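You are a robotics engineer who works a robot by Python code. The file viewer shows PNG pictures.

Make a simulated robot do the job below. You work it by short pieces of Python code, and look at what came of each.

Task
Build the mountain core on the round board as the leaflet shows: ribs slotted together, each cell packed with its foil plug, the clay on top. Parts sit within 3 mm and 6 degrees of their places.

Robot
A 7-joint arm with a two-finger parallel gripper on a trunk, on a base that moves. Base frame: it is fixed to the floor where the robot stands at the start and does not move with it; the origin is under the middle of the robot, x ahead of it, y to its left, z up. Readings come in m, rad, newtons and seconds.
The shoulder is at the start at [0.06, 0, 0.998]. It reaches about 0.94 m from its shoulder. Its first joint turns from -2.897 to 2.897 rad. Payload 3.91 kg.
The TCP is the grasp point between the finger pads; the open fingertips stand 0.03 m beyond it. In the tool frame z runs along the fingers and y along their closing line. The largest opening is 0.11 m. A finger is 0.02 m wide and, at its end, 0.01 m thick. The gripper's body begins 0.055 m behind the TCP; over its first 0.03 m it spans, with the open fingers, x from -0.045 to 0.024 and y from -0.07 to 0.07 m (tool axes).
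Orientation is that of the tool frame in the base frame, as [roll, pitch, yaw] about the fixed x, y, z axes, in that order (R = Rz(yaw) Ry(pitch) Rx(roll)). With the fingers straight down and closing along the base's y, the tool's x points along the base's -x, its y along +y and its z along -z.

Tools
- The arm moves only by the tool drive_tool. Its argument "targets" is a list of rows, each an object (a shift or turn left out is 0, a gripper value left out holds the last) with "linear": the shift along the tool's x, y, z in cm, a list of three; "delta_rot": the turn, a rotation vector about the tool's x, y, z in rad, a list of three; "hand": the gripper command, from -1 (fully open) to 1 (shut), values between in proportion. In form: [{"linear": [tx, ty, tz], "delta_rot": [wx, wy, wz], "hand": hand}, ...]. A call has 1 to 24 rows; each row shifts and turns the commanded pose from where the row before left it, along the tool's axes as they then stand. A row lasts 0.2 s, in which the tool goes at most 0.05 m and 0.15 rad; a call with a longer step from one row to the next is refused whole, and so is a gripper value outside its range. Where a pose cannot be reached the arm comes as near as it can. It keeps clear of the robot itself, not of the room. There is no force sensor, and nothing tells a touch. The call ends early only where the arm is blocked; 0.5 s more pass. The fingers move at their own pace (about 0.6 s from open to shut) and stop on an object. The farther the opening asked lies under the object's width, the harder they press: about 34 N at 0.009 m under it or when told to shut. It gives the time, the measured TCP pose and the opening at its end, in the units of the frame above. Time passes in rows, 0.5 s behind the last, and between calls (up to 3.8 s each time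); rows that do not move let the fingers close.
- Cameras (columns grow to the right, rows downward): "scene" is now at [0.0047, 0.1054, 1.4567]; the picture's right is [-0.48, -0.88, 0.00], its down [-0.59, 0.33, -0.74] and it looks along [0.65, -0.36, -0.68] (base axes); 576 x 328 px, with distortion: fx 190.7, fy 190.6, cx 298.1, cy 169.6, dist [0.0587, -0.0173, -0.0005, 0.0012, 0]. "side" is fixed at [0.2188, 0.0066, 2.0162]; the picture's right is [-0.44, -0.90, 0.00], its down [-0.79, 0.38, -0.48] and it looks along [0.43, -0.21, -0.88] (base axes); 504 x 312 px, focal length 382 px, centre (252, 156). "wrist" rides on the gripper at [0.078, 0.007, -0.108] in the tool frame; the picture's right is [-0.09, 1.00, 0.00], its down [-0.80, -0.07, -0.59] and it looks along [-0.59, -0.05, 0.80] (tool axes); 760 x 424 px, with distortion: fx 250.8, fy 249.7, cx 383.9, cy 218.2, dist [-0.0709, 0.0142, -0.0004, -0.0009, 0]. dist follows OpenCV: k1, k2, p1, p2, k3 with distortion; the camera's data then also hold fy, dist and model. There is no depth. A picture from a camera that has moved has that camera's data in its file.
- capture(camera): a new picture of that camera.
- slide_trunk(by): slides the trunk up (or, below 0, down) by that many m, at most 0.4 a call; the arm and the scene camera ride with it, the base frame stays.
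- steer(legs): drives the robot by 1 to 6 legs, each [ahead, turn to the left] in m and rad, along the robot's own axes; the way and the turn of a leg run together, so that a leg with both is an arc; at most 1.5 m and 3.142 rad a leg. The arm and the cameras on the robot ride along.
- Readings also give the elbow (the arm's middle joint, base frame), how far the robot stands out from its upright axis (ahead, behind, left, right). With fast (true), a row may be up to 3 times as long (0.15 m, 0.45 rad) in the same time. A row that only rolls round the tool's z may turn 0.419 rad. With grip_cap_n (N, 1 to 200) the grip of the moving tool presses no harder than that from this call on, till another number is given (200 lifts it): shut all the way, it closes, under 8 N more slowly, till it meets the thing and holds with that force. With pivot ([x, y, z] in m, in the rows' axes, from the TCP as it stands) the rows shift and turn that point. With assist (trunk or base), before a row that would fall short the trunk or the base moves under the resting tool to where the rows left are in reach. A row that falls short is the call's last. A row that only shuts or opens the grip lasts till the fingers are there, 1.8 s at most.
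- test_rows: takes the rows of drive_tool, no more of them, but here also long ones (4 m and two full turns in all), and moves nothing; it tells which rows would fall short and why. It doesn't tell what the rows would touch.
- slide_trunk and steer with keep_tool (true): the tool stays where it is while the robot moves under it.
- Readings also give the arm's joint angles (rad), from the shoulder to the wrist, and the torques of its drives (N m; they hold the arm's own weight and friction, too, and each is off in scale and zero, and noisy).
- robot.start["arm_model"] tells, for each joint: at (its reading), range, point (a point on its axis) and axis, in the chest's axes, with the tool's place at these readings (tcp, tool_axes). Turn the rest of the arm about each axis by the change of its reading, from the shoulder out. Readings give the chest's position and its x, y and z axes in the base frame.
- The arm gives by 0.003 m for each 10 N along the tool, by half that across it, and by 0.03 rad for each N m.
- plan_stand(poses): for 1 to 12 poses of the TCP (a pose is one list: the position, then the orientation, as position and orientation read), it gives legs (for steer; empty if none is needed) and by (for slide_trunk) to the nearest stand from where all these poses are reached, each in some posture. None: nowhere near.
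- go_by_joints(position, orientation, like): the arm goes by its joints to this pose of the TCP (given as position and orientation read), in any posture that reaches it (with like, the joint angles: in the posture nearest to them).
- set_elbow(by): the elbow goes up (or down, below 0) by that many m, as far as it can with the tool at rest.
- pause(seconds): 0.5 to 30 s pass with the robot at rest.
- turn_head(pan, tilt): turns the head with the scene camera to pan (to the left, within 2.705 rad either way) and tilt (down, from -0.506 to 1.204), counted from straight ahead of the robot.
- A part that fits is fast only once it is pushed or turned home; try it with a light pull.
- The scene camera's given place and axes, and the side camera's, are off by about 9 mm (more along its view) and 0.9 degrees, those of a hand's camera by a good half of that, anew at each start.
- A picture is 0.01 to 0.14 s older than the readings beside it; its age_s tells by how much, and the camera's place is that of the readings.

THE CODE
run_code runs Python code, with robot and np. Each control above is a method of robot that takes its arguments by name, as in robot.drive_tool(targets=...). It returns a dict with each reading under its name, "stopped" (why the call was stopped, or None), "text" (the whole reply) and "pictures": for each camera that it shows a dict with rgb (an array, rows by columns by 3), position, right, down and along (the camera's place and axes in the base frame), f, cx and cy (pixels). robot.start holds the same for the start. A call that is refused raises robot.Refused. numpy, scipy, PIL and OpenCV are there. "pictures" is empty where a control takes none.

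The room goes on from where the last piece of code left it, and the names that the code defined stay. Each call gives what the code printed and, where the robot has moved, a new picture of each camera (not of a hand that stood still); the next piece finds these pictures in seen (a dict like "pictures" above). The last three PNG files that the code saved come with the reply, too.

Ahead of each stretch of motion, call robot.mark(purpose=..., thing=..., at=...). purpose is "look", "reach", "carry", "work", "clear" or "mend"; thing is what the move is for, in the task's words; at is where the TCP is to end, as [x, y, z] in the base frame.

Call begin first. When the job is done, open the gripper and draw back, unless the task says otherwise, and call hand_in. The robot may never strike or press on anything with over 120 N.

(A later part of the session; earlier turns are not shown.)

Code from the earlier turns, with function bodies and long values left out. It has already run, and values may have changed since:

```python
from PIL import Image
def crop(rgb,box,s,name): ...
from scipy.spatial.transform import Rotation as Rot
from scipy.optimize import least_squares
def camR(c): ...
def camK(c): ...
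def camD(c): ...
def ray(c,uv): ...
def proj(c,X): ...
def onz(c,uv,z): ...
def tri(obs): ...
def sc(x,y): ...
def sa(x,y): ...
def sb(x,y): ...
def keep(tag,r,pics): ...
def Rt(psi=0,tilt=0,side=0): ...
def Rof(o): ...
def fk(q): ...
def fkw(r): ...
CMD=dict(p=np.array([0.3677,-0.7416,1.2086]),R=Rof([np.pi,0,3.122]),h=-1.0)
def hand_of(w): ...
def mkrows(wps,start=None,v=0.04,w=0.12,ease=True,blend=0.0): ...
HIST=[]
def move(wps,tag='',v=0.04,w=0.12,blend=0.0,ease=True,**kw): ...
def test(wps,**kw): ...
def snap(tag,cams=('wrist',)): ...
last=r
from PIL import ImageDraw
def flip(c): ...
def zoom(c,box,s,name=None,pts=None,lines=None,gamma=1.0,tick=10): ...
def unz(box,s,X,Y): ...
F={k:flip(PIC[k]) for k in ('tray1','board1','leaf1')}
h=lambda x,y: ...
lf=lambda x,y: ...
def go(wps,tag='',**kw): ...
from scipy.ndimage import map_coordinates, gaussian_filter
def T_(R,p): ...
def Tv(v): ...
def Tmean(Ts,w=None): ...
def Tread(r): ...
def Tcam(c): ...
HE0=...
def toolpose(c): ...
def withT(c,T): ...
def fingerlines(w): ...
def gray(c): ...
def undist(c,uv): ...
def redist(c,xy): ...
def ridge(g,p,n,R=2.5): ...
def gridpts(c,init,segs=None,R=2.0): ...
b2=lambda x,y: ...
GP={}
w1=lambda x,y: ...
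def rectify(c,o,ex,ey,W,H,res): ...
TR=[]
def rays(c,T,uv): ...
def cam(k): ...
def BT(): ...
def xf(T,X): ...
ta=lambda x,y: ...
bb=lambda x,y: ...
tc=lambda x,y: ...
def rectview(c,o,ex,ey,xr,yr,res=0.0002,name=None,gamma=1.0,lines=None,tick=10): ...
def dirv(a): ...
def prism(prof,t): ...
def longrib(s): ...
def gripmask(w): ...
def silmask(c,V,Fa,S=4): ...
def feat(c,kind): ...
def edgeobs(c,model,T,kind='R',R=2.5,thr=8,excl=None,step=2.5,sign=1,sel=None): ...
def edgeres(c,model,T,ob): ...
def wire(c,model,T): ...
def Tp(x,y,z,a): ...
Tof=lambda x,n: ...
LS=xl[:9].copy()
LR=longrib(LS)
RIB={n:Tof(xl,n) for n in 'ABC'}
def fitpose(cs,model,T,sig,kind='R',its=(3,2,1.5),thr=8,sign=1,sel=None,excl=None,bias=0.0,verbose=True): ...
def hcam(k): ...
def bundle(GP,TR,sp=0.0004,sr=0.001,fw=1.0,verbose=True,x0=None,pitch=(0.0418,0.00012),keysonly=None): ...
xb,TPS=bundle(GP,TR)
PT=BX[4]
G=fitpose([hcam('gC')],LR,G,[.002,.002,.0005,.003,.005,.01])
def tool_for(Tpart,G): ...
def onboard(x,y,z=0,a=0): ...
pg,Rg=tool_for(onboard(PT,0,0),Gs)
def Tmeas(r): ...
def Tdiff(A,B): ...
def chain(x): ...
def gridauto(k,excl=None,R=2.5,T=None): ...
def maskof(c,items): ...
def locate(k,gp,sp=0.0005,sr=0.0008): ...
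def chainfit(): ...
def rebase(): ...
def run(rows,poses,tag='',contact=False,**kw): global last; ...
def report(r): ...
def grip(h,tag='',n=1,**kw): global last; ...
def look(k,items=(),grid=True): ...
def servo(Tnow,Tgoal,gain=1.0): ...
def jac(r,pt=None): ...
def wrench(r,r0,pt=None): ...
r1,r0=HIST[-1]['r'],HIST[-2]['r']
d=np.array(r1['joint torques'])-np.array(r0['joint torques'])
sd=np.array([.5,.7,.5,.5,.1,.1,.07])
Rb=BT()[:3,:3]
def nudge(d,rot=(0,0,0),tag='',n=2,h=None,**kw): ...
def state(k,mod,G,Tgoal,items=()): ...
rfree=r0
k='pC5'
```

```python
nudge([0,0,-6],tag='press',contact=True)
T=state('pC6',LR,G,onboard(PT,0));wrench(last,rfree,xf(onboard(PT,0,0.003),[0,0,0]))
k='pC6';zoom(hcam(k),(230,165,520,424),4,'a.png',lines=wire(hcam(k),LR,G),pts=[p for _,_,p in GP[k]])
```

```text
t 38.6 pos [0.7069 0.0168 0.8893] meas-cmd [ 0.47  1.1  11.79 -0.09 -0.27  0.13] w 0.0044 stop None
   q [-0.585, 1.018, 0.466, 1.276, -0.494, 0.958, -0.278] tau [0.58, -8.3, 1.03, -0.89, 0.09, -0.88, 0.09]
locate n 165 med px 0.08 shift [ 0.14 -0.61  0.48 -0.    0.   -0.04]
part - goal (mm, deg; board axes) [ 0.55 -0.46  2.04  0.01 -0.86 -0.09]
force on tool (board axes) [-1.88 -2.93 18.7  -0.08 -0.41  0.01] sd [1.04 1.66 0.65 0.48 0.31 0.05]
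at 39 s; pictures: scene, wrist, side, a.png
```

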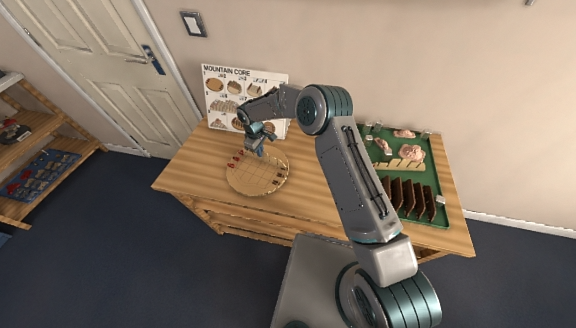

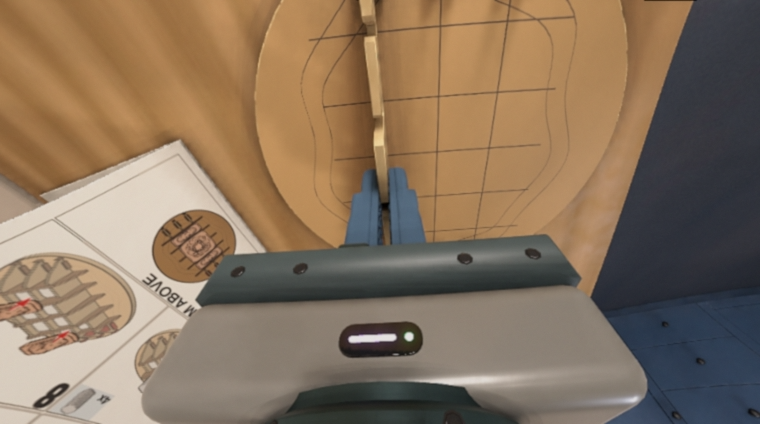

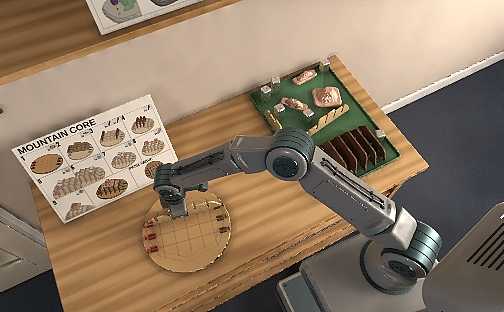

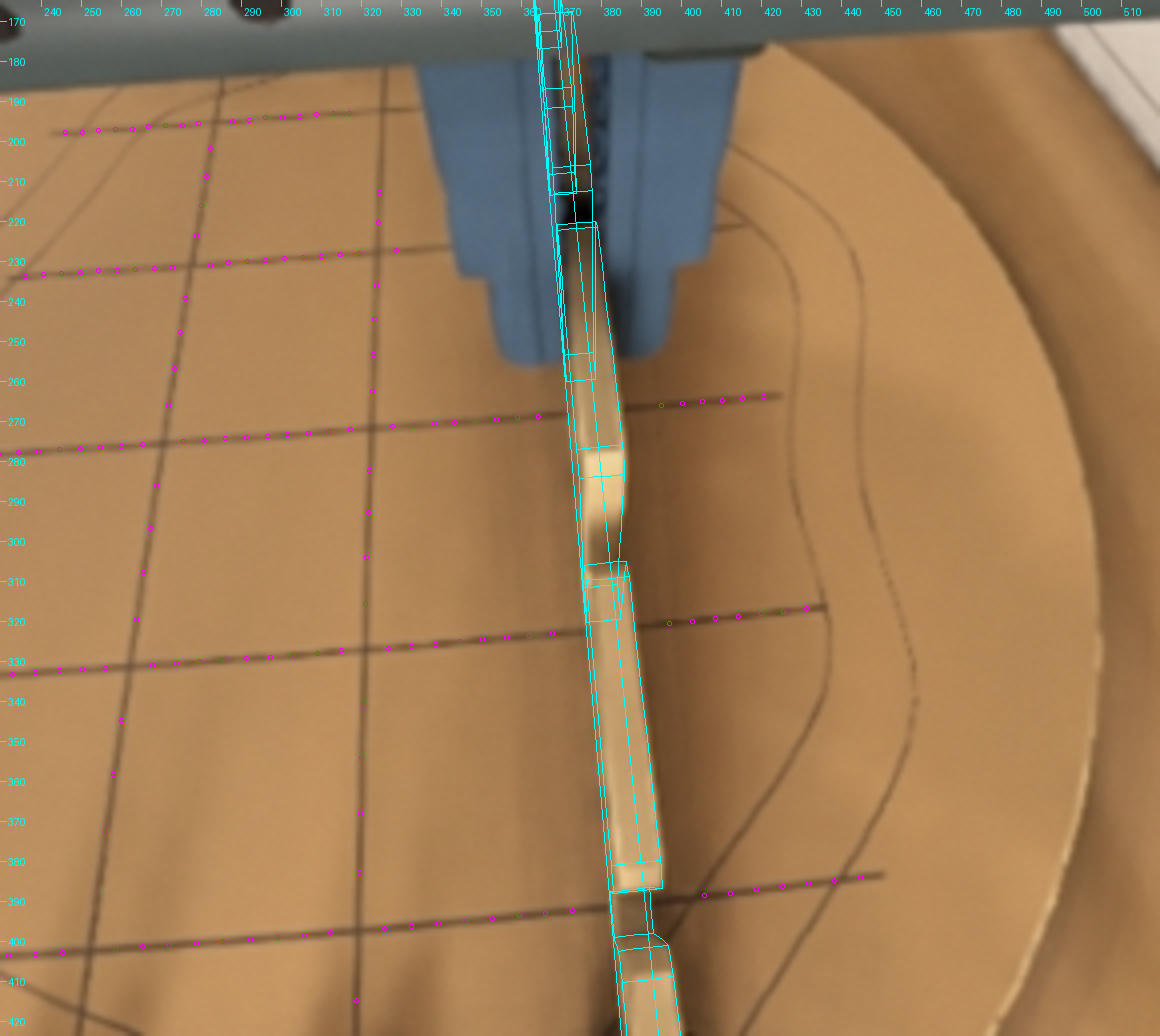

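```python
robot.mark(purpose='work',thing='first long rib: light pull',at=[float(a) for a in pg])
nudge([0.3,0.7,14.8],tag='pull',n=3,contact=True)
T=state('pC7',LR,G,onboard(PT,0));wrench(last,rfree,xf(onboard(PT,0,0.003),[0,0,0]))
```

```text
t 39.6 pos [0.7062 0.0164 0.8938] meas-cmd [-0.21  0.2   1.03  0.1  -0.26  0.03] w 0.0043 stop None
   q [-0.581, 1.005, 0.468, 1.288, -0.49, 0.953, -0.276] tau [0.21, -19.17, 3.11, -4.51, 0.19, 0.01, 0.08]
locate n 165 med px 0.06 shift [ 0.11 -0.05 -0.24 -0.   -0.   -0.05]
part - goal (mm, deg; board axes) [ 0.17 -0.29  4.91  0.18 -0.8  -0.17]
force on tool (board axes) [ 0.55  0.2  -0.25 -0.12 -0.12  0.01] sd [1.03 1.65 0.65 0.48 0.32 0.05]
at 40 s; pictures: scene, wrist, side
```

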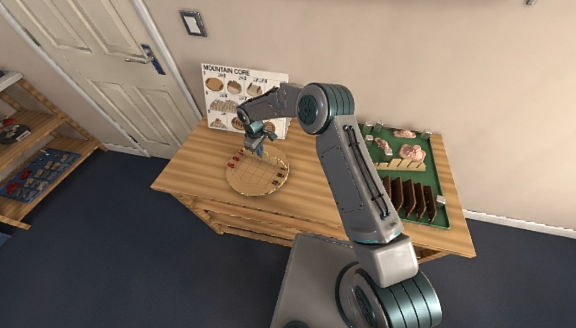

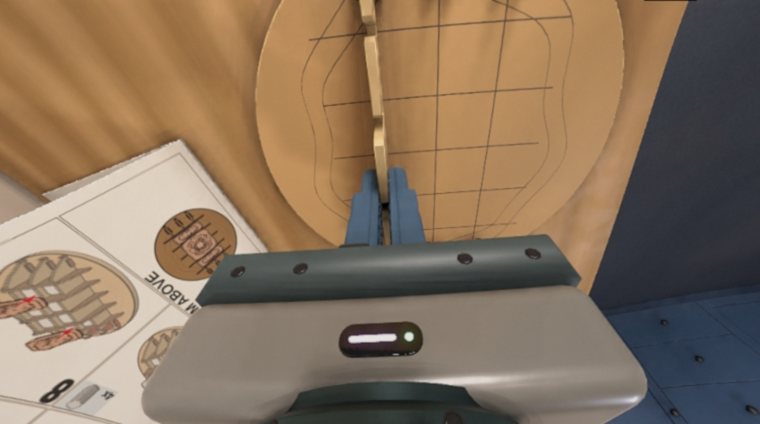

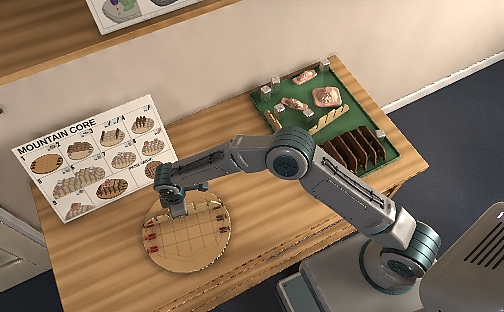

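```python
robot.mark(purpose='carry',thing='first long rib',at=[float(a) for a in pg])
nudge([0,0,-4.5],tag='down',n=2,contact=True)
T=state('pC8',LR,G,onboard(PT,0));wrench(last,rfree,xf(onboard(PT,0,0.003),[0,0,0]))
```

```text
t 40.2 pos [0.7051 0.0183 0.8898] meas-cmd [-1.13  1.23  1.98 -0.06 -0.22  0.05] w 0.0043 stop None
   q [-0.585, 1.011, 0.464, 1.285, -0.49, 0.953, -0.276] tau [0.21, -16.87, 2.67, -4.12, 0.11, -0.22, 0.07]
locate n 166 med px 0.06 shift [ 0.87 -0.44  0.47  0.03  0.   -0.  ]
part - goal (mm, deg; board axes) [ 0.22 -0.11  2.29  0.04 -0.77 -0.12]
force on tool (board axes) [-0.95 -2.17  3.89  0.34 -0.38  0.  ] sd [1.03 1.65 0.65 0.47 0.31 0.05]
at 40 s; pictures: scene, wrist, side
```

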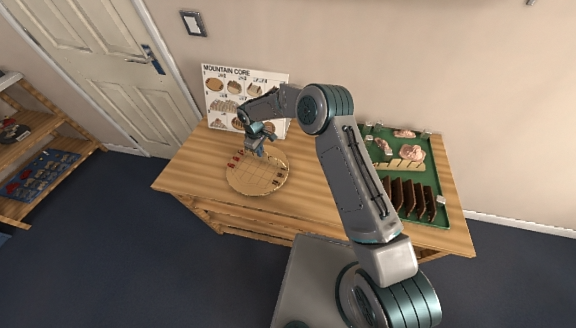

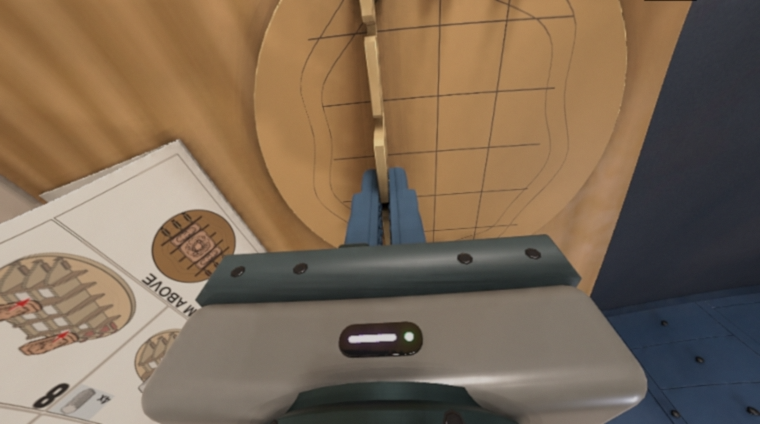

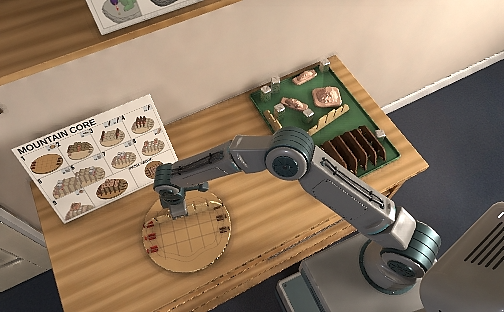

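```python
def go(wps,tag='',pre=(),post=(),v=0.04,w=0.12,blend=0.0,ease=True,**kw):
    rebase();st=dict(CMD)
    if len(pre): st['h']=pre[-1]
    rows,poses=mkrows(wps,start=st,v=v,w=w,blend=blend,ease=ease)
    z=lambda h:dict(linear=[0,0,0],delta_rot=[0,0,0],hand=h)
    rows=[z(h) for h in pre]+rows+[z(h) for h in post];poses=[(CMD['p'],CMD['R'],h) for h in pre]+poses+[(poses[-1][0],poses[-1][1],h) for h in post]
    print(tag,'rows',len(rows))
    return run(rows,poses,tag,**kw)
xb,TPS2=bundle({k:GP[k] for k in ('board1','board2','pC1','pC2','pC3','pC5','pC7','pC8')},TR,verbose=True);HE=HE0@Tv(xb[:6]);BX=xb[6:12].copy();PT=BX[4];TPS.update(TPS2)
def here(): rebase();return CMD['p'].copy()
p0=here();pb=RIB['B'][:3,3];RB=Rt(np.pi/2+0.1975)
test([(p0+[0,0,0.06],None,None),([pb[0],pb[1],0.95],RB,None),([pb[0],pb[1],0.881],RB,None)])
robot.mark(purpose='clear',thing='first long rib',at=[float(a) for a in p0+[0,0,0.06]])
grip(hand_of(0.024),'open')
robot.mark(purpose='reach',thing='second long rib',at=[float(pb[0]),float(pb[1]),0.881])
go([(p0+[0,0,0.07],None,None),([pb[0],pb[1],0.955],RB,None),([pb[0],pb[1],0.881],RB,None)],'toB',v=[0.035,0.048,0.025],blend=0.7)
F['dB']=flip(snap('dB'));c=cam('dB')
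G=fitpose([hcam('dB')],LR,np.linalg.inv(toolpose(F['dB']))@RIB['B'],[.002,.002,.0005,.002,.002,.01]);print(G)
zoom(c,(300,165,470,424),4,'a.png',lines=wire(hcam('dB'),LR,G))
```

```text
HE [ 1.0623 -3.0531 -7.9464] [ 0.4981 -0.2631  0.0052] sd [0.1918 0.4408 0.451 ] [0.0379 0.049  0.0489]
board [ 0.6657  0.0238  0.8154 -0.169   0.0417  0.0417] sd [0.2228 0.2903 0.7343 1.1048 0.0916 0.0922] fing [0.0097 0.0304 0.056 ]
  board1 108 0.26;  board2 108 0.38;  pC1 163 0.33;  pC2 166 0.32;  pC3 165 0.33;  pC5 164 0.34;  pC7 165 0.33;  pC8 166 0.36;  tr 504 0.18;  fing 8 0.44;  edge 4 0.35;  prior 83 0.63;
   W1 [-0.06 -0.04  0.04] [0.01  0.001 0.037]
   board1 [0.27 0.41 0.23] [-0.023  0.006 -0.016]
   board2 [ 0.19 -0.13  0.37] [-0.017  0.007 -0.018]
   leaf1 [-0.14  0.41 -0.33] [-0.027 -0.001 -0.02 ]
   leaf2 [ 0.02 -0.34  0.03] [ 0.02  -0.     0.022]
   pC1 [-0.48  0.39 -0.1 ] [-0.01  -0.02  -0.023]
   pC2 [-0.31 -0.    0.16] [ 0.013  0.012 -0.038]
   pC3 [ 0.18  0.06 -0.03] [0.022 0.007 0.03 ]
   pC5 [ 0.44 -0.64 -0.67] [0.001 0.002 0.033]
   pC7 [-0.04  0.21  0.45] [0.002 0.011 0.041]
   pC8 [ 0.24 -0.61 -0.23] [-0.011 -0.04  -0.014]
   tray1 [0.09 0.01 0.02] [ 0.013  0.008 -0.025]
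20 every row is in reach
t 40.8 pos [0.7058 0.0167 0.8892] meas-cmd [-0.73  0.58  0.74  0.03 -0.22  0.08] w 0.0243 stop None
   q [-0.585, 1.014, 0.464, 1.285, -0.492, 0.949, -0.276] tau [0.22, -18.8, 2.61, -4.62, 0.09, -0.02, 0.07]
toB rows 19
t 45.0 pos [ 0.8133 -0.5831  0.882 ] meas-cmd [ 0.8   0.92  1.1   0.27 -0.06  0.07] w 0.0243 stop None
   q [0.595, 0.885, 0.529, 1.637, -0.581, 0.782, -1.593] tau [0.25, -17.08, 2.95, -3.97, -0.1, -0.07, 0.07]
fit n [322] med 0.17 d mm [-0.09 -0.43  3.4 ] deg [-0.   -0.48 -0.12] sd [0.04 0.31 0.96] [0.11 0.04 0.03]
[[ 0.0034 -1.     -0.0052  0.0014]
 [-1.     -0.0034  0.006   0.0014]
 [-0.006   0.0052 -1.      0.0726]
 [ 0.      0.      0.      1.    ]]
at 45 s; pictures: scene, wrist, side, a.png
```

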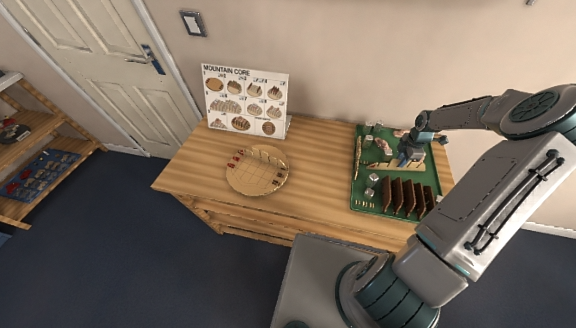

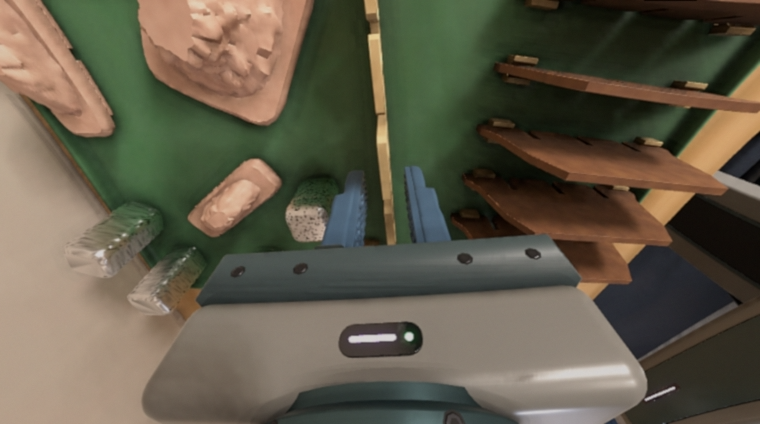

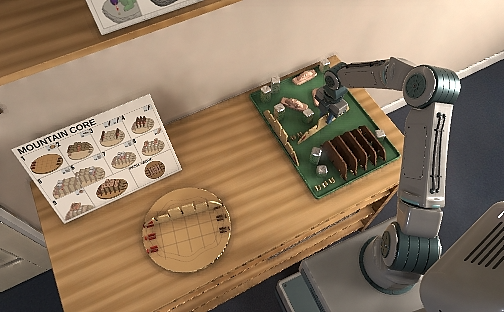

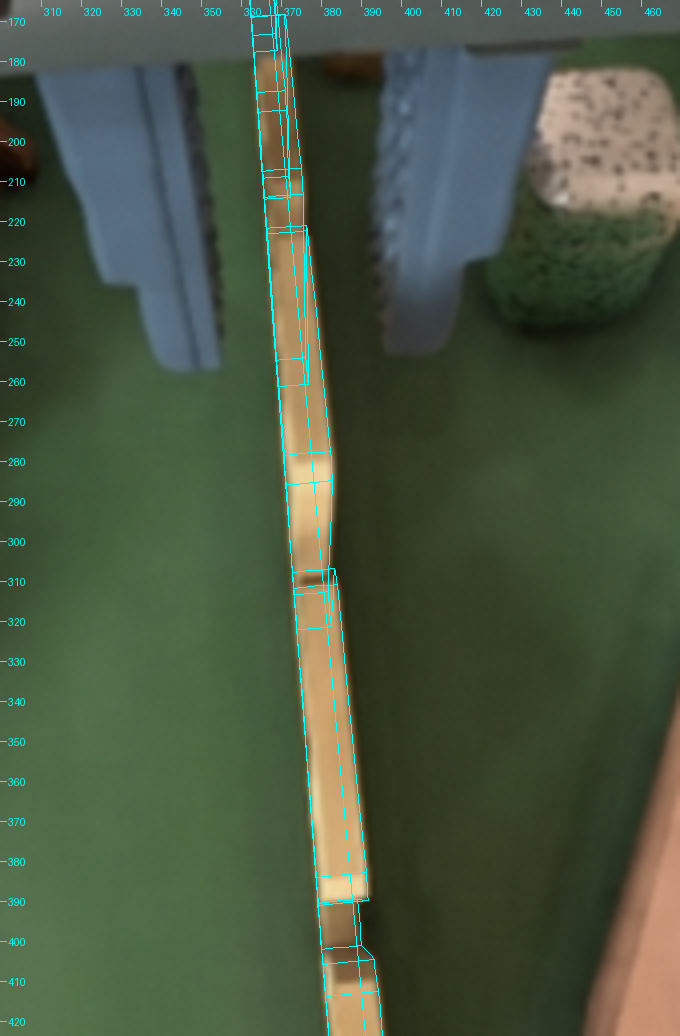

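```python
def fitpose(cs,model,T,sig,kind='R',its=(3,2,1.5),thr=8,sign=1,sel=None,excl=None,bias=0.0,verbose=True):
    sig=np.array(sig,float);fr=sig>0;y=np.zeros(fr.sum())
    def X(y): x=np.zeros(6);x[fr]=y;return x
    for R in its:
        OB=[edgeobs(c,model,T@Tv(X(y)),kind=kind,R=R,thr=thr,sign=sign,sel=sel,excl=excl[i] if excl else None) for i,c in enumerate(cs)]
        f=lambda y:np.concatenate([(edgeres(c,model,T@Tv(X(y)),ob)+bias)/0.5 for c,ob in zip(cs,OB)]+[y/sig[fr]])
        s=least_squares(f,y,x_scale=0.001,loss='soft_l1');y=s.x
    sd=X(np.sqrt(np.diag(np.linalg.inv(s.jac.T@s.jac))));x=X(y)
    if verbose: print('fit n',[len(o) for o in OB],'med',round(float(np.median(abs(s.fun)))*.5,2),'d mm',np.round(x[:3]*1e3,2),'deg',np.round(np.degrees(x[3:]),2),'sd',np.round(sd[:3]*1e3,2),np.round(np.degrees(sd[3:]),2))
    return T@Tv(x)
def profile(k,G,us,z,x=0):
    c=hcam(k);uv=proj(c,xf(G,[[x,u,z] for u in us]));return map_coordinates(gaussian_filter(feat(c,'R'),0.5),[uv[:,1],uv[:,0]],order=1)
def inhand(k,Tpart,flipd=False):
    """rib pose in the hand just after closing: it keeps its height and pitch, and is centred by the pads"""
    G=np.linalg.inv(toolpose(F[k]))@Tpart
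    ey=G[:3,1].copy();ey[1]=0;ey/=np.linalg.norm(ey);ex=np.array([0,np.sign(G[1,0]),0.]);G2=T_(np.c_[ex,ey,np.cross(ex,ey)],[G[0,3],0,G[2,3]]);return G2
grip(1.0,'closeB')
F['gB']=flip(snap('gB'))
GC=inhand('gC',RIB['C']);GB=inhand('gB',RIB['B']);print(GC,GB)
import matplotlib;matplotlib.use('Agg');import matplotlib.pyplot as plt
us=np.arange(-0.098,-0.03,0.0001)
fig,ax=plt.subplots(2,1,figsize=(12,7))
for k,G_ in(('gC',GC),('pC2',GC),('gB',GB)):
    ax[0].plot(us*1e3,profile(k,G_,us,LS[4]),label=k);ax[1].plot(us*1e3,profile(k,G_,us,LS[3]),label=k)
ax[0].legend();ax[0].grid();ax[1].grid();ax[0].set_xlim(-98,-70);ax[1].set_xlim(-55,-30);plt.savefig('a.png');plt.close()
fitpose([hcam('gC')],LR,GC,[.002,.002,0,0,.005,.01]);fitpose([hcam('gB')],LR,GB,[.002,.002,0,0,.005,.01])
```

```text
t 45.6 pos [ 0.8131 -0.5832  0.8821] meas-cmd [ 0.67  0.74  1.15  0.24 -0.07  0.1 ] w 0.0049 stop None
   q [0.595, 0.885, 0.529, 1.637, -0.583, 0.782, -1.593] tau [0.12, -16.33, 3.29, -4.24, 0.0, 0.05, 0.03]
[[ 0.     -1.     -0.0004 -0.0003]
 [-1.      0.     -0.      0.    ]
 [ 0.      0.0004 -1.      0.0738]
 [ 0.      0.      0.      1.    ]] [[ 0.     -1.     -0.0046  0.0008]
 [-1.      0.     -0.      0.    ]
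 [ 0.      0.0046 -1.      0.0761]
 [ 0.      0.      0.      1.    ]]
Traceback (most recent call last):
  File "code37", line 21, in <module>
    import matplotlib;matplotlib.use('Agg');import matplotlib.pyplot as plt
    ^^^^^^^^^^^^^^^^^
ModuleNotFoundError: No module named 'matplotlib'
at 46 s; pictures: scene, wrist, side
```

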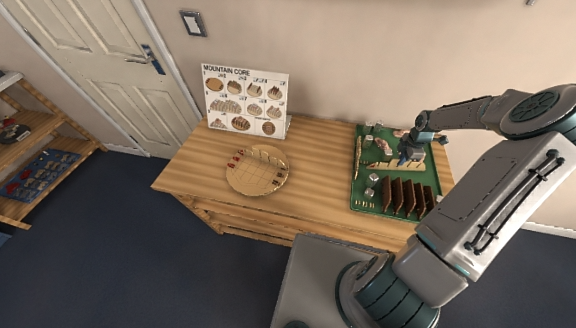

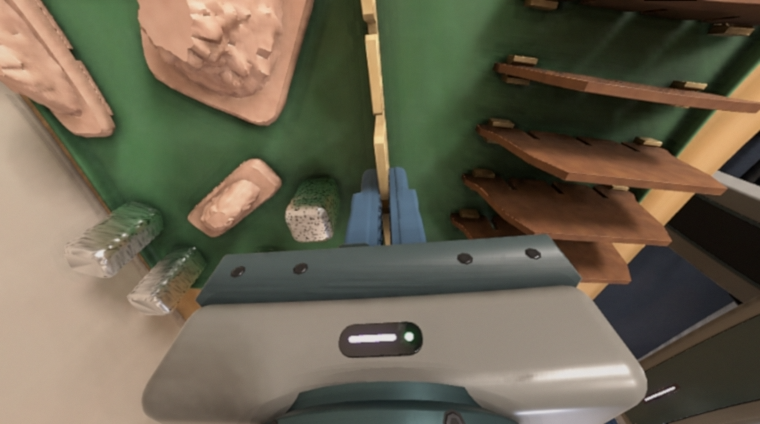

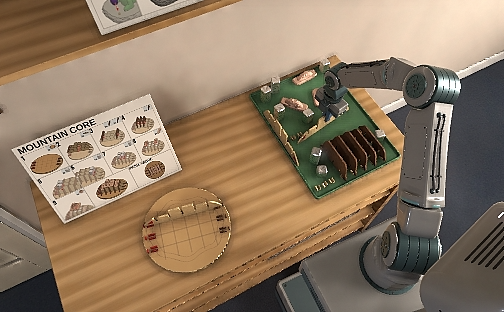

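```python
def plot(curves,name,W=1200,H=400):
    im=Image.new('RGB',(W,H),'white');d=ImageDraw.Draw(im)
    xs=np.concatenate([c[0] for c in curves]);ys=np.concatenate([c[1] for c in curves]);x0,x1,y0,y1=xs.min(),xs.max(),ys.min(),ys.max()
    for t in range(int(np.ceil(x0)),int(x1)+1):
        X=(t-x0)/(x1-x0)*W;d.line([(X,0),(X,H)],fill=(220,220,220));d.text((X+1,H-12),str(t),fill='black')
    for c,col in zip(curves,['red','green','blue','black','orange','magenta']): d.line([((a-x0)/(x1-x0)*W,(H-20)*(1-(b-y0)/(y1-y0))) for a,b in zip(*c)],fill=col,width=2)
    im.save(name)
us=np.arange(-0.098,-0.07,0.0001)
plot([(us*1e3,profile(k,G_,us,LS[4])) for k,G_ in(('gC',GC),('pC2',GC),('gB',GB))],'a.png')
us=np.arange(-0.055,-0.03,0.0001)
plot([(us*1e3,profile(k,G_,us,LS[3])) for k,G_ in(('gC',GC),('pC2',GC),('gB',GB))],'b.png')
fitpose([hcam('gC')],LR,GC,[.002,.002,0,0,.005,.01]);fitpose([hcam('gB')],LR,GB,[.002,.002,0,0,.005,.01])
for k in('pC3','pC4','pC5','pC6','pC7','pC8'):
    T=locate(k,GP[k]);print(k,np.round(Tdiff(np.linalg.inv(BT())@T@GC,Tp(PT,0,0,0)),2))
```

```text
fit n [122] med 0.15 d mm [ 0.08 -0.48  0.  ] deg [ 0.   -0.39  0.05] sd [0.08 0.18 0.  ] [0.   0.06 0.07]
fit n [127] med 0.16 d mm [-0.18 -0.24  0.  ] deg [ 0.   -0.12 -0.18] sd [0.08 0.15 0.  ] [0.   0.06 0.07]
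locate n 165 med px 0.07 shift [-0.06 -0.2   0.08 -0.   -0.01 -0.02]
pC3 [ 1.04 -0.45  5.36  0.7  -0.23 -0.22]
locate n 164 med px 0.07 shift [ 0.4  -0.46  0.29 -0.02  0.   -0.02]
pC4 [ 0.37 -0.3   1.54 -0.17 -0.48 -0.13]
locate n 164 med px 0.07 shift [ 0.56 -0.56  0.75 -0.    0.   -0.03]
pC5 [ 0.37 -0.23  1.57 -0.15 -0.39 -0.14]
locate n 165 med px 0.08 shift [-0.15 -0.52  0.33 -0.01  0.01 -0.03]
pC6 [ 0.49 -0.    1.48  0.02 -0.47 -0.15]
locate n 165 med px 0.06 shift [-0.18  0.05 -0.39 -0.01  0.   -0.04]
pC7 [ 0.11  0.16  4.36  0.19 -0.41 -0.23]
locate n 166 med px 0.07 shift [ 0.58 -0.35  0.32  0.02  0.    0.01]
pC8 [ 0.16  0.35  1.73  0.06 -0.39 -0.19]
at 46 s; pictures: a.png, b.png
```

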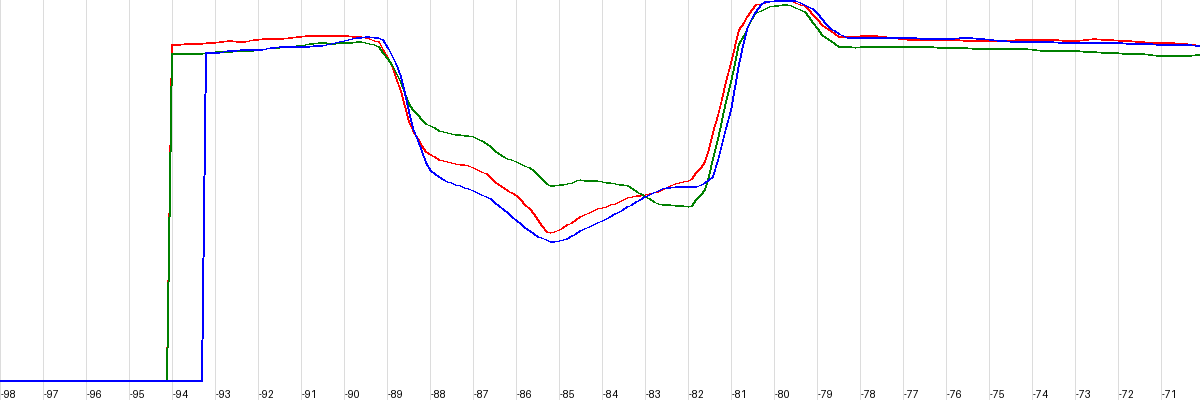

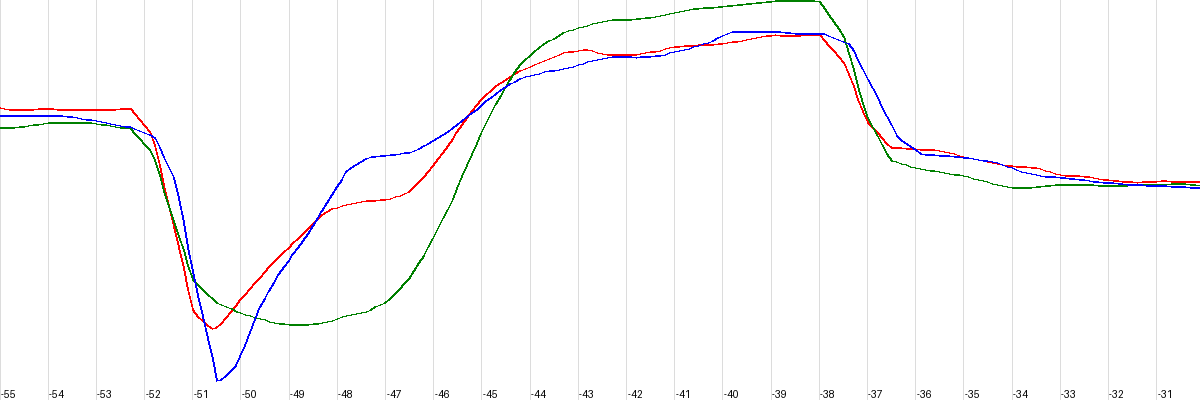

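```python
G=GB@Tp(0,0.00025,0,0);PLACED=[(LR,onboard(PT,0,0))]
Tg=onboard(0.00035,0,0.0015,np.radians(-0.08));pg,Rg=tool_for(Tg,G)
robot.mark(purpose='carry',thing='second long rib',at=[float(a) for a in pg])
p0=here()
go([([p0[0],p0[1],0.988],None,None),([pg[0],pg[1],0.988],Rg,None),(pg+[0,0,0.03],Rg,None),(pg+[0,0,0.013],Rg,None)],'carryB',v=[0.035,0.048,0.035,0.012],blend=0.7)
T=state('pB1',LR,G,Tg,PLACED);rfree=last
k='pB1';zoom(hcam(k),(230,165,520,424),4,'a.png',lines=wire(hcam(k),LR,G)+wire(cam(k),*PLACED[0]),pts=[p for _,_,p in GP[k]])
```

```text
carryB rows 21
t 50.2 pos [0.6653 0.0243 0.9064] meas-cmd [-0.54  0.63  0.42  0.17  0.13 -0.01] w 0.0049 stop None
   q [-0.597, 0.946, 0.503, 1.391, -0.504, 0.927, -0.195] tau [0.55, -18.45, 2.9, -4.73, 0.0, -0.05, 0.08]
locate n 108 med px 0.06 shift [ 0.39  0.19 -0.05  0.    0.   -0.01]
part - goal (mm, deg; board axes) [-0.24  0.56 13.27  0.19  0.18 -0.01]
at 50 s; pictures: scene, wrist, side, a.png
```

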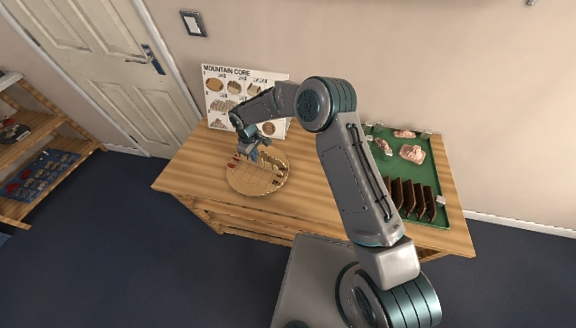

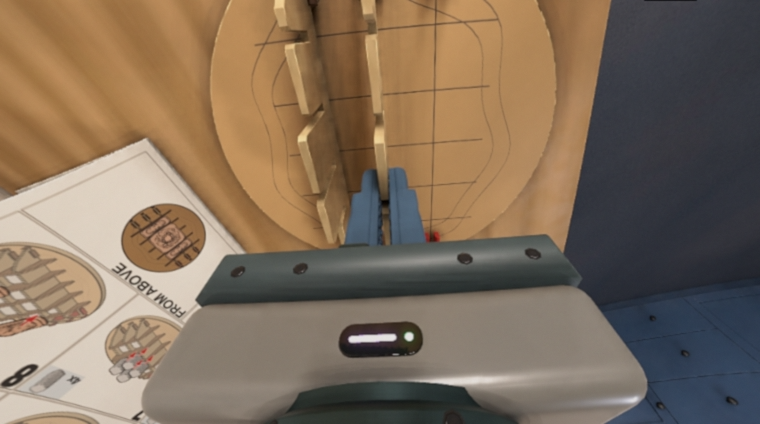

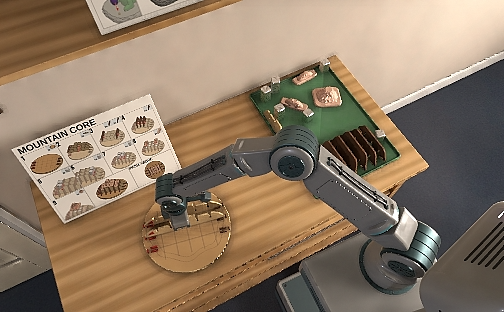

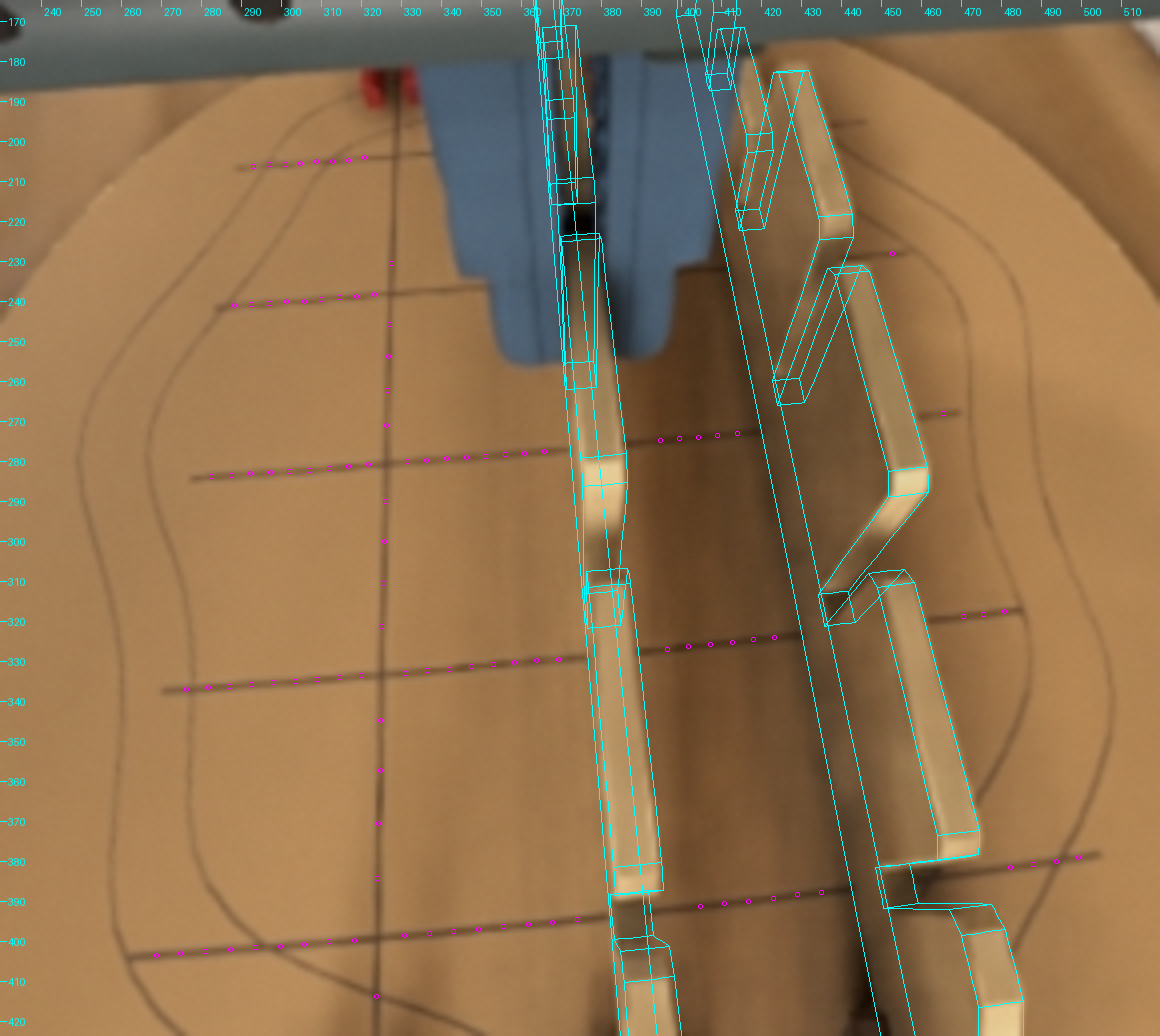

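```python
def lower(T,G,Tg,press=0.002,gain=0.7,v=0.005,tag='lower',first=0.004,zb=0.0):
    """straight down to the goal, trimming the seen error in the first few mm"""
    pg,Rg=tool_for(Tg,G);p,R=servo(T,T_(Rg,pg),gain);z0=CMD['p'][2]
    return go([([p[0],p[1],z0-first],R,None),(p+[0,0,-press],R,None)],tag,v=v,contact=True)
lower(T,G,Tg,v=0.004)
T=state('pB2',LR,G,Tg,PLACED);wrench(last,rfree,Tg[:3,3])
```

```text
lower rows 5
t 51.4 pos [0.6673 0.0223 0.8959] meas-cmd [ 0.69 -1.03  4.98  0.5   0.17 -0.03] w 0.005 stop None
   q [-0.6, 0.962, 0.496, 1.395, -0.51, 0.906, -0.192] tau [-0.21, -14.78, 2.65, -4.37, -0.2, -0.72, 0.04]
locate n 104 med px 0.07 shift [-0.06  0.32  0.32 -0.   -0.    0.01]
part - goal (mm, deg; board axes) [ 0.38 -0.53  3.43  0.31  0.1  -0.02]
force on tool (board axes) [-1.53 -5.3   7.31  0.87 -0.1  -0.04] sd [0.88 1.57 0.67 0.46 0.28 0.05]
at 51 s; pictures: scene, wrist, side
```

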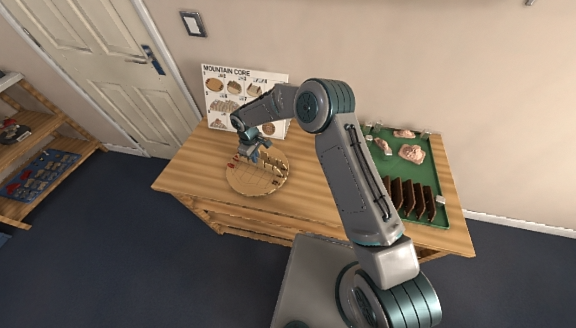

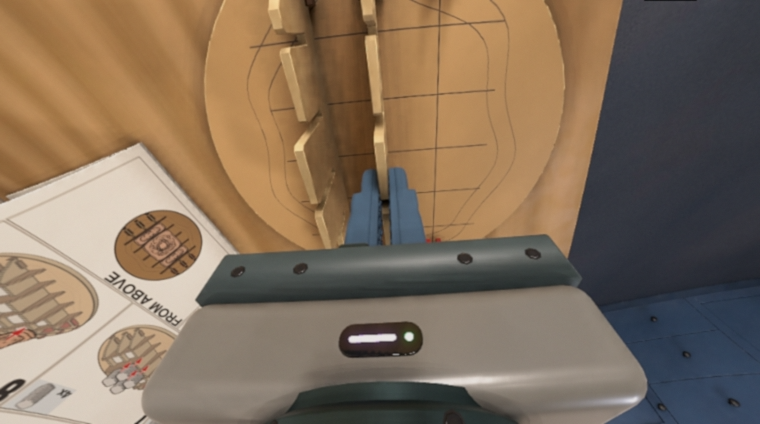

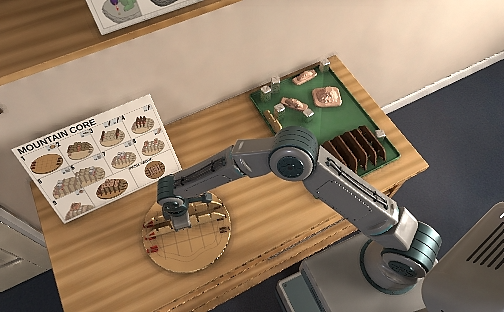

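```python
nudge([-1.0,0,0],tag='yield',contact=True)
T=state('pB3',LR,G,Tg,PLACED);wrench(last,rfree,Tg[:3,3])
```

```text
t 51.9 pos [0.667  0.0224 0.8958] meas-cmd [ 1.42 -1.16  4.83  0.38  0.03 -0.04] w 0.0049 stop None
   q [-0.602, 0.962, 0.494, 1.395, -0.511, 0.906, -0.19] tau [-0.3, -14.05, 2.76, -3.44, 0.12, -0.83, 0.07]
locate n 106 med px 0.07 shift [-0.13  0.47  0.13 -0.   -0.   -0.  ]
part - goal (mm, deg; board axes) [ 0.23 -0.63  3.32  0.27 -0.03 -0.01]
force on tool (board axes) [ 0.11 -2.73  8.4  -0.04  0.02 -0.01] sd [0.88 1.57 0.67 0.46 0.28 0.05]
at 52 s; pictures: scene, wrist, side
```

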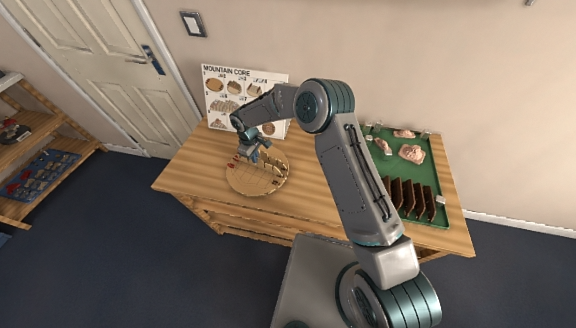

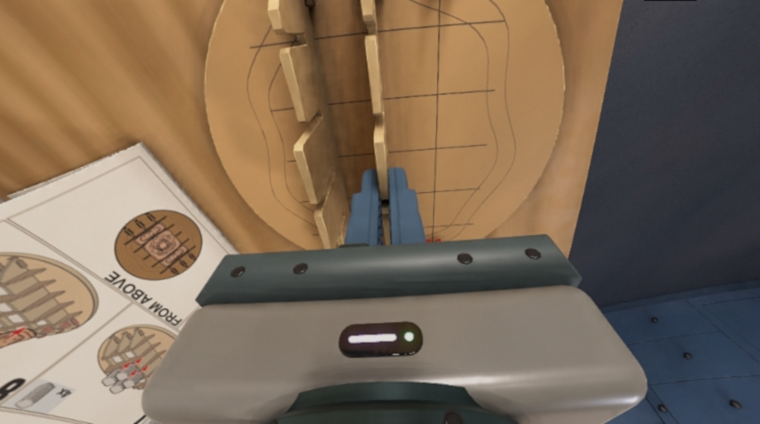

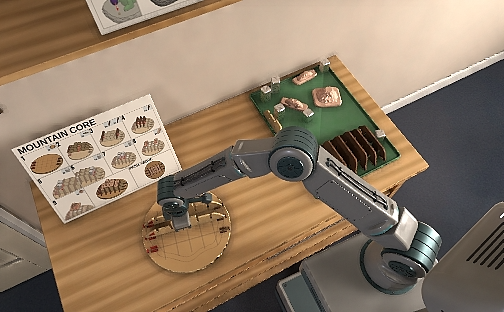

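```python
robot.mark(purpose='work',thing='second long rib: press home',at=[float(a) for a in pg])
nudge([0.3,0,-4],tag='press',contact=True)
T=state('pB4',LR,G,Tg,PLACED);wrench(last,rfree,Tg[:3,3])
us=np.arange(-0.094,-0.07,0.0001)
plot([(us*1e3,profile(k,GC,us,LS[4])) for k in('pC2','pC3','pC4','pC6','pC7','pC8')],'a.png')
plot([(us*1e3,profile(k,G,us,LS[4])) for k in('gB','pB1','pB2','pB3','pB4')],'b.png')
```

```text
t 52.6 pos [0.6669 0.0223 0.8956] meas-cmd [ 0.89 -1.31  8.98  0.37 -0.02 -0.06] w 0.0049 stop None
   q [-0.604, 0.963, 0.492, 1.391, -0.511, 0.908, -0.19] tau [-0.19, -10.28, 2.24, -2.78, -0.04, -1.22, 0.03]
locate n 103 med px 0.06 shift [-0.06  0.53 -0.06 -0.01 -0.01  0.  ]
part - goal (mm, deg; board axes) [ 0.21 -0.8   3.12  0.25 -0.08 -0.01]
force on tool (board axes) [-1.83 -6.2  15.27  0.56 -0.31 -0.06] sd [0.88 1.57 0.67 0.46 0.28 0.05]
at 53 s; pictures: scene, wrist, side, a.png, b.png
```

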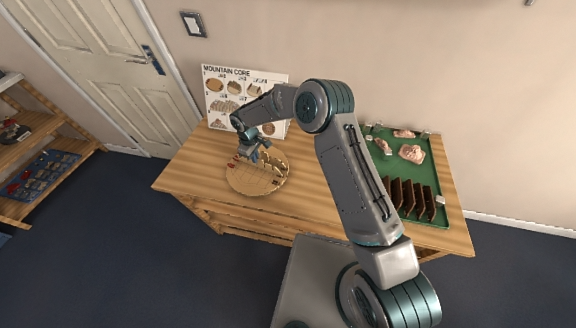

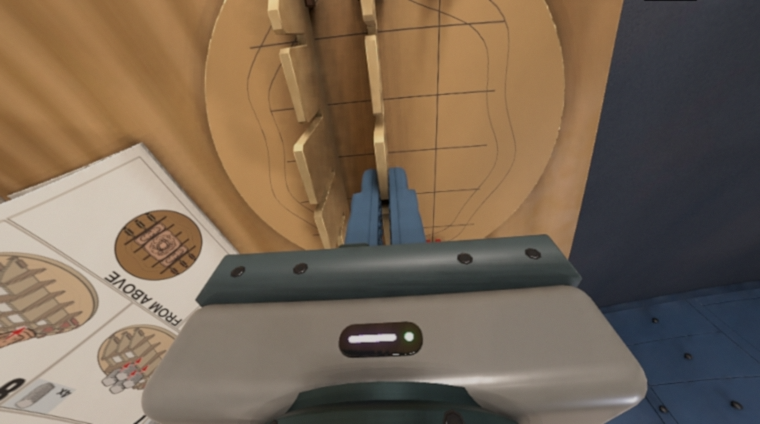

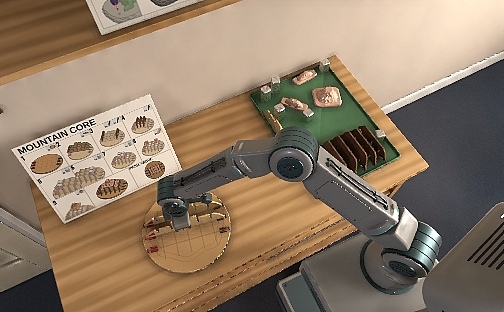

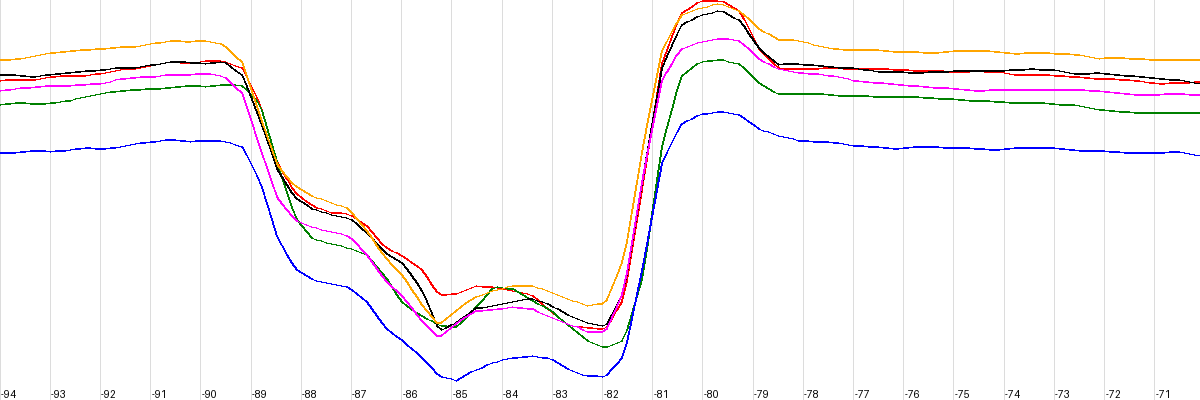

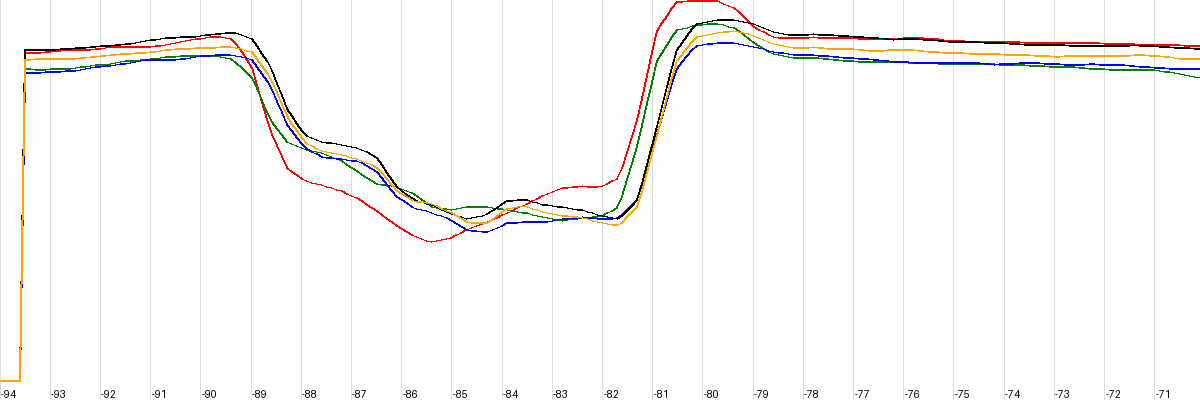

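```python
nudge([0,-1.3,4],tag='yield',contact=True)
T=state('pB5',LR,G,Tg,PLACED);wrench(last,rfree,Tg[:3,3])
plot([(us*1e3,profile(k,G,us,LS[4])) for k in('gB','pB1','pB4','pB5')],'b.png')
```

```text
t 53.2 pos [0.667  0.0222 0.8955] meas-cmd [ 1.2  -0.11  4.71  0.23  0.04 -0.06] w 0.0049 stop None
   q [-0.602, 0.962, 0.492, 1.395, -0.511, 0.908, -0.19] tau [0.16, -14.05, 2.35, -2.86, 0.11, -0.53, 0.02]
locate n 105 med px 0.07 shift [-0.14 -0.23  0.24 -0.01 -0.    0.02]
part - goal (mm, deg; board axes) [ 0.26 -1.03  3.04  0.13 -0.05 -0.  ]
force on tool (board axes) [ 0.55 -0.18  8.02 -0.47  0.07 -0.06] sd [0.88 1.57 0.67 0.46 0.28 0.05]
at 53 s; pictures: scene, wrist, side, b.png
```

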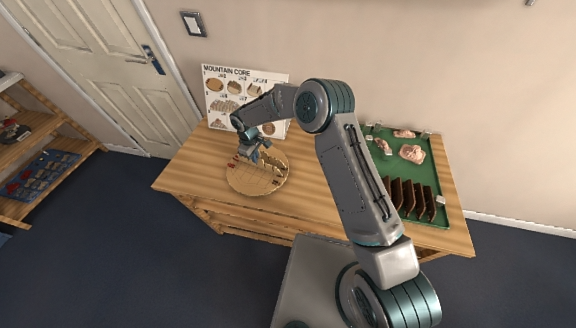

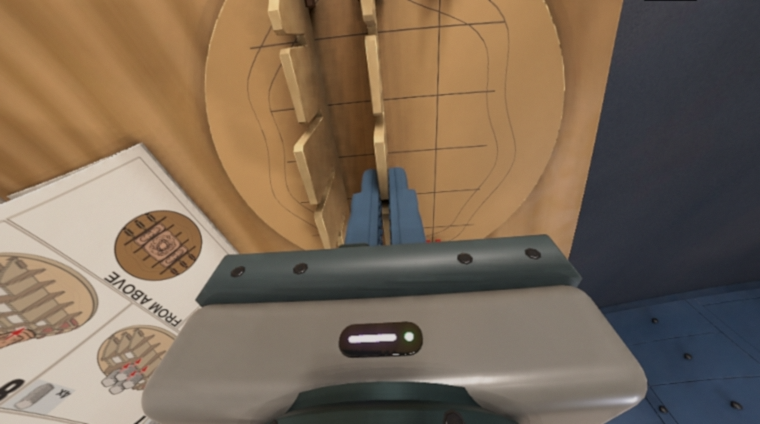

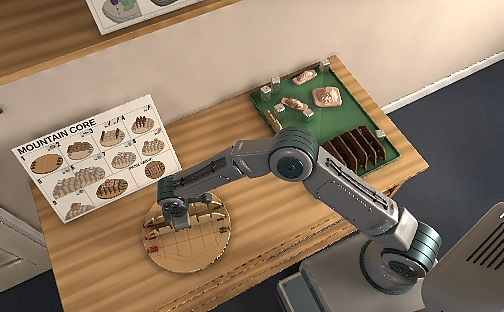

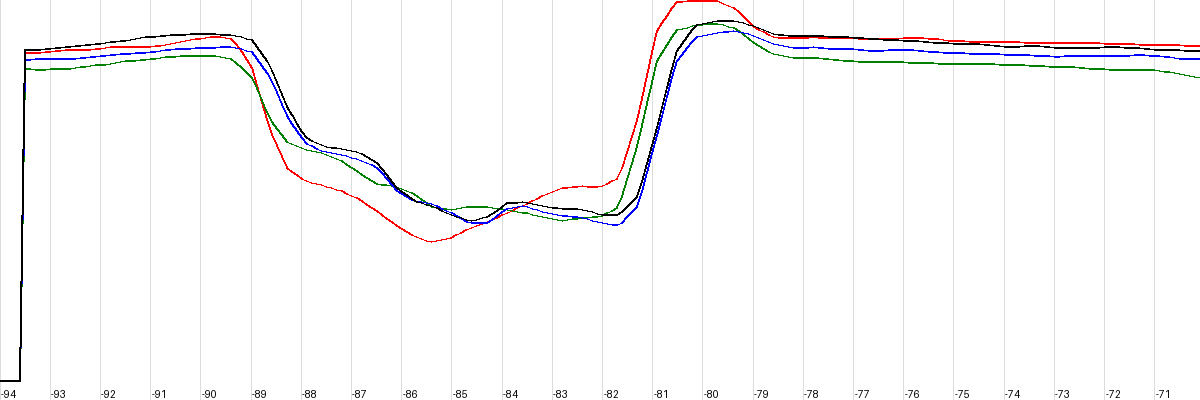

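```python
us=np.arange(-0.055,0.003,0.0001)
plot([(us*1e3,profile(k,G,us,LS[3])) for k in('gB','pB1','pB2','pB5')],'a.png',W=1500)
ims=[zoom(F[k],(360,205,410,424),6,gamma=0.8) for k in('pB1','pB2','pB5','pC2','pC3','pC8')]
im=Image.new('RGB',(300*6,ims[0].height))
for i,a in enumerate(ims): im.paste(a,(300*i,0))
im.save('b.png')
zoom(seen['side'],(135,165,240,260),10,'c.png')
```

```text
at 53 s; pictures: a.png, b.png, c.png
```

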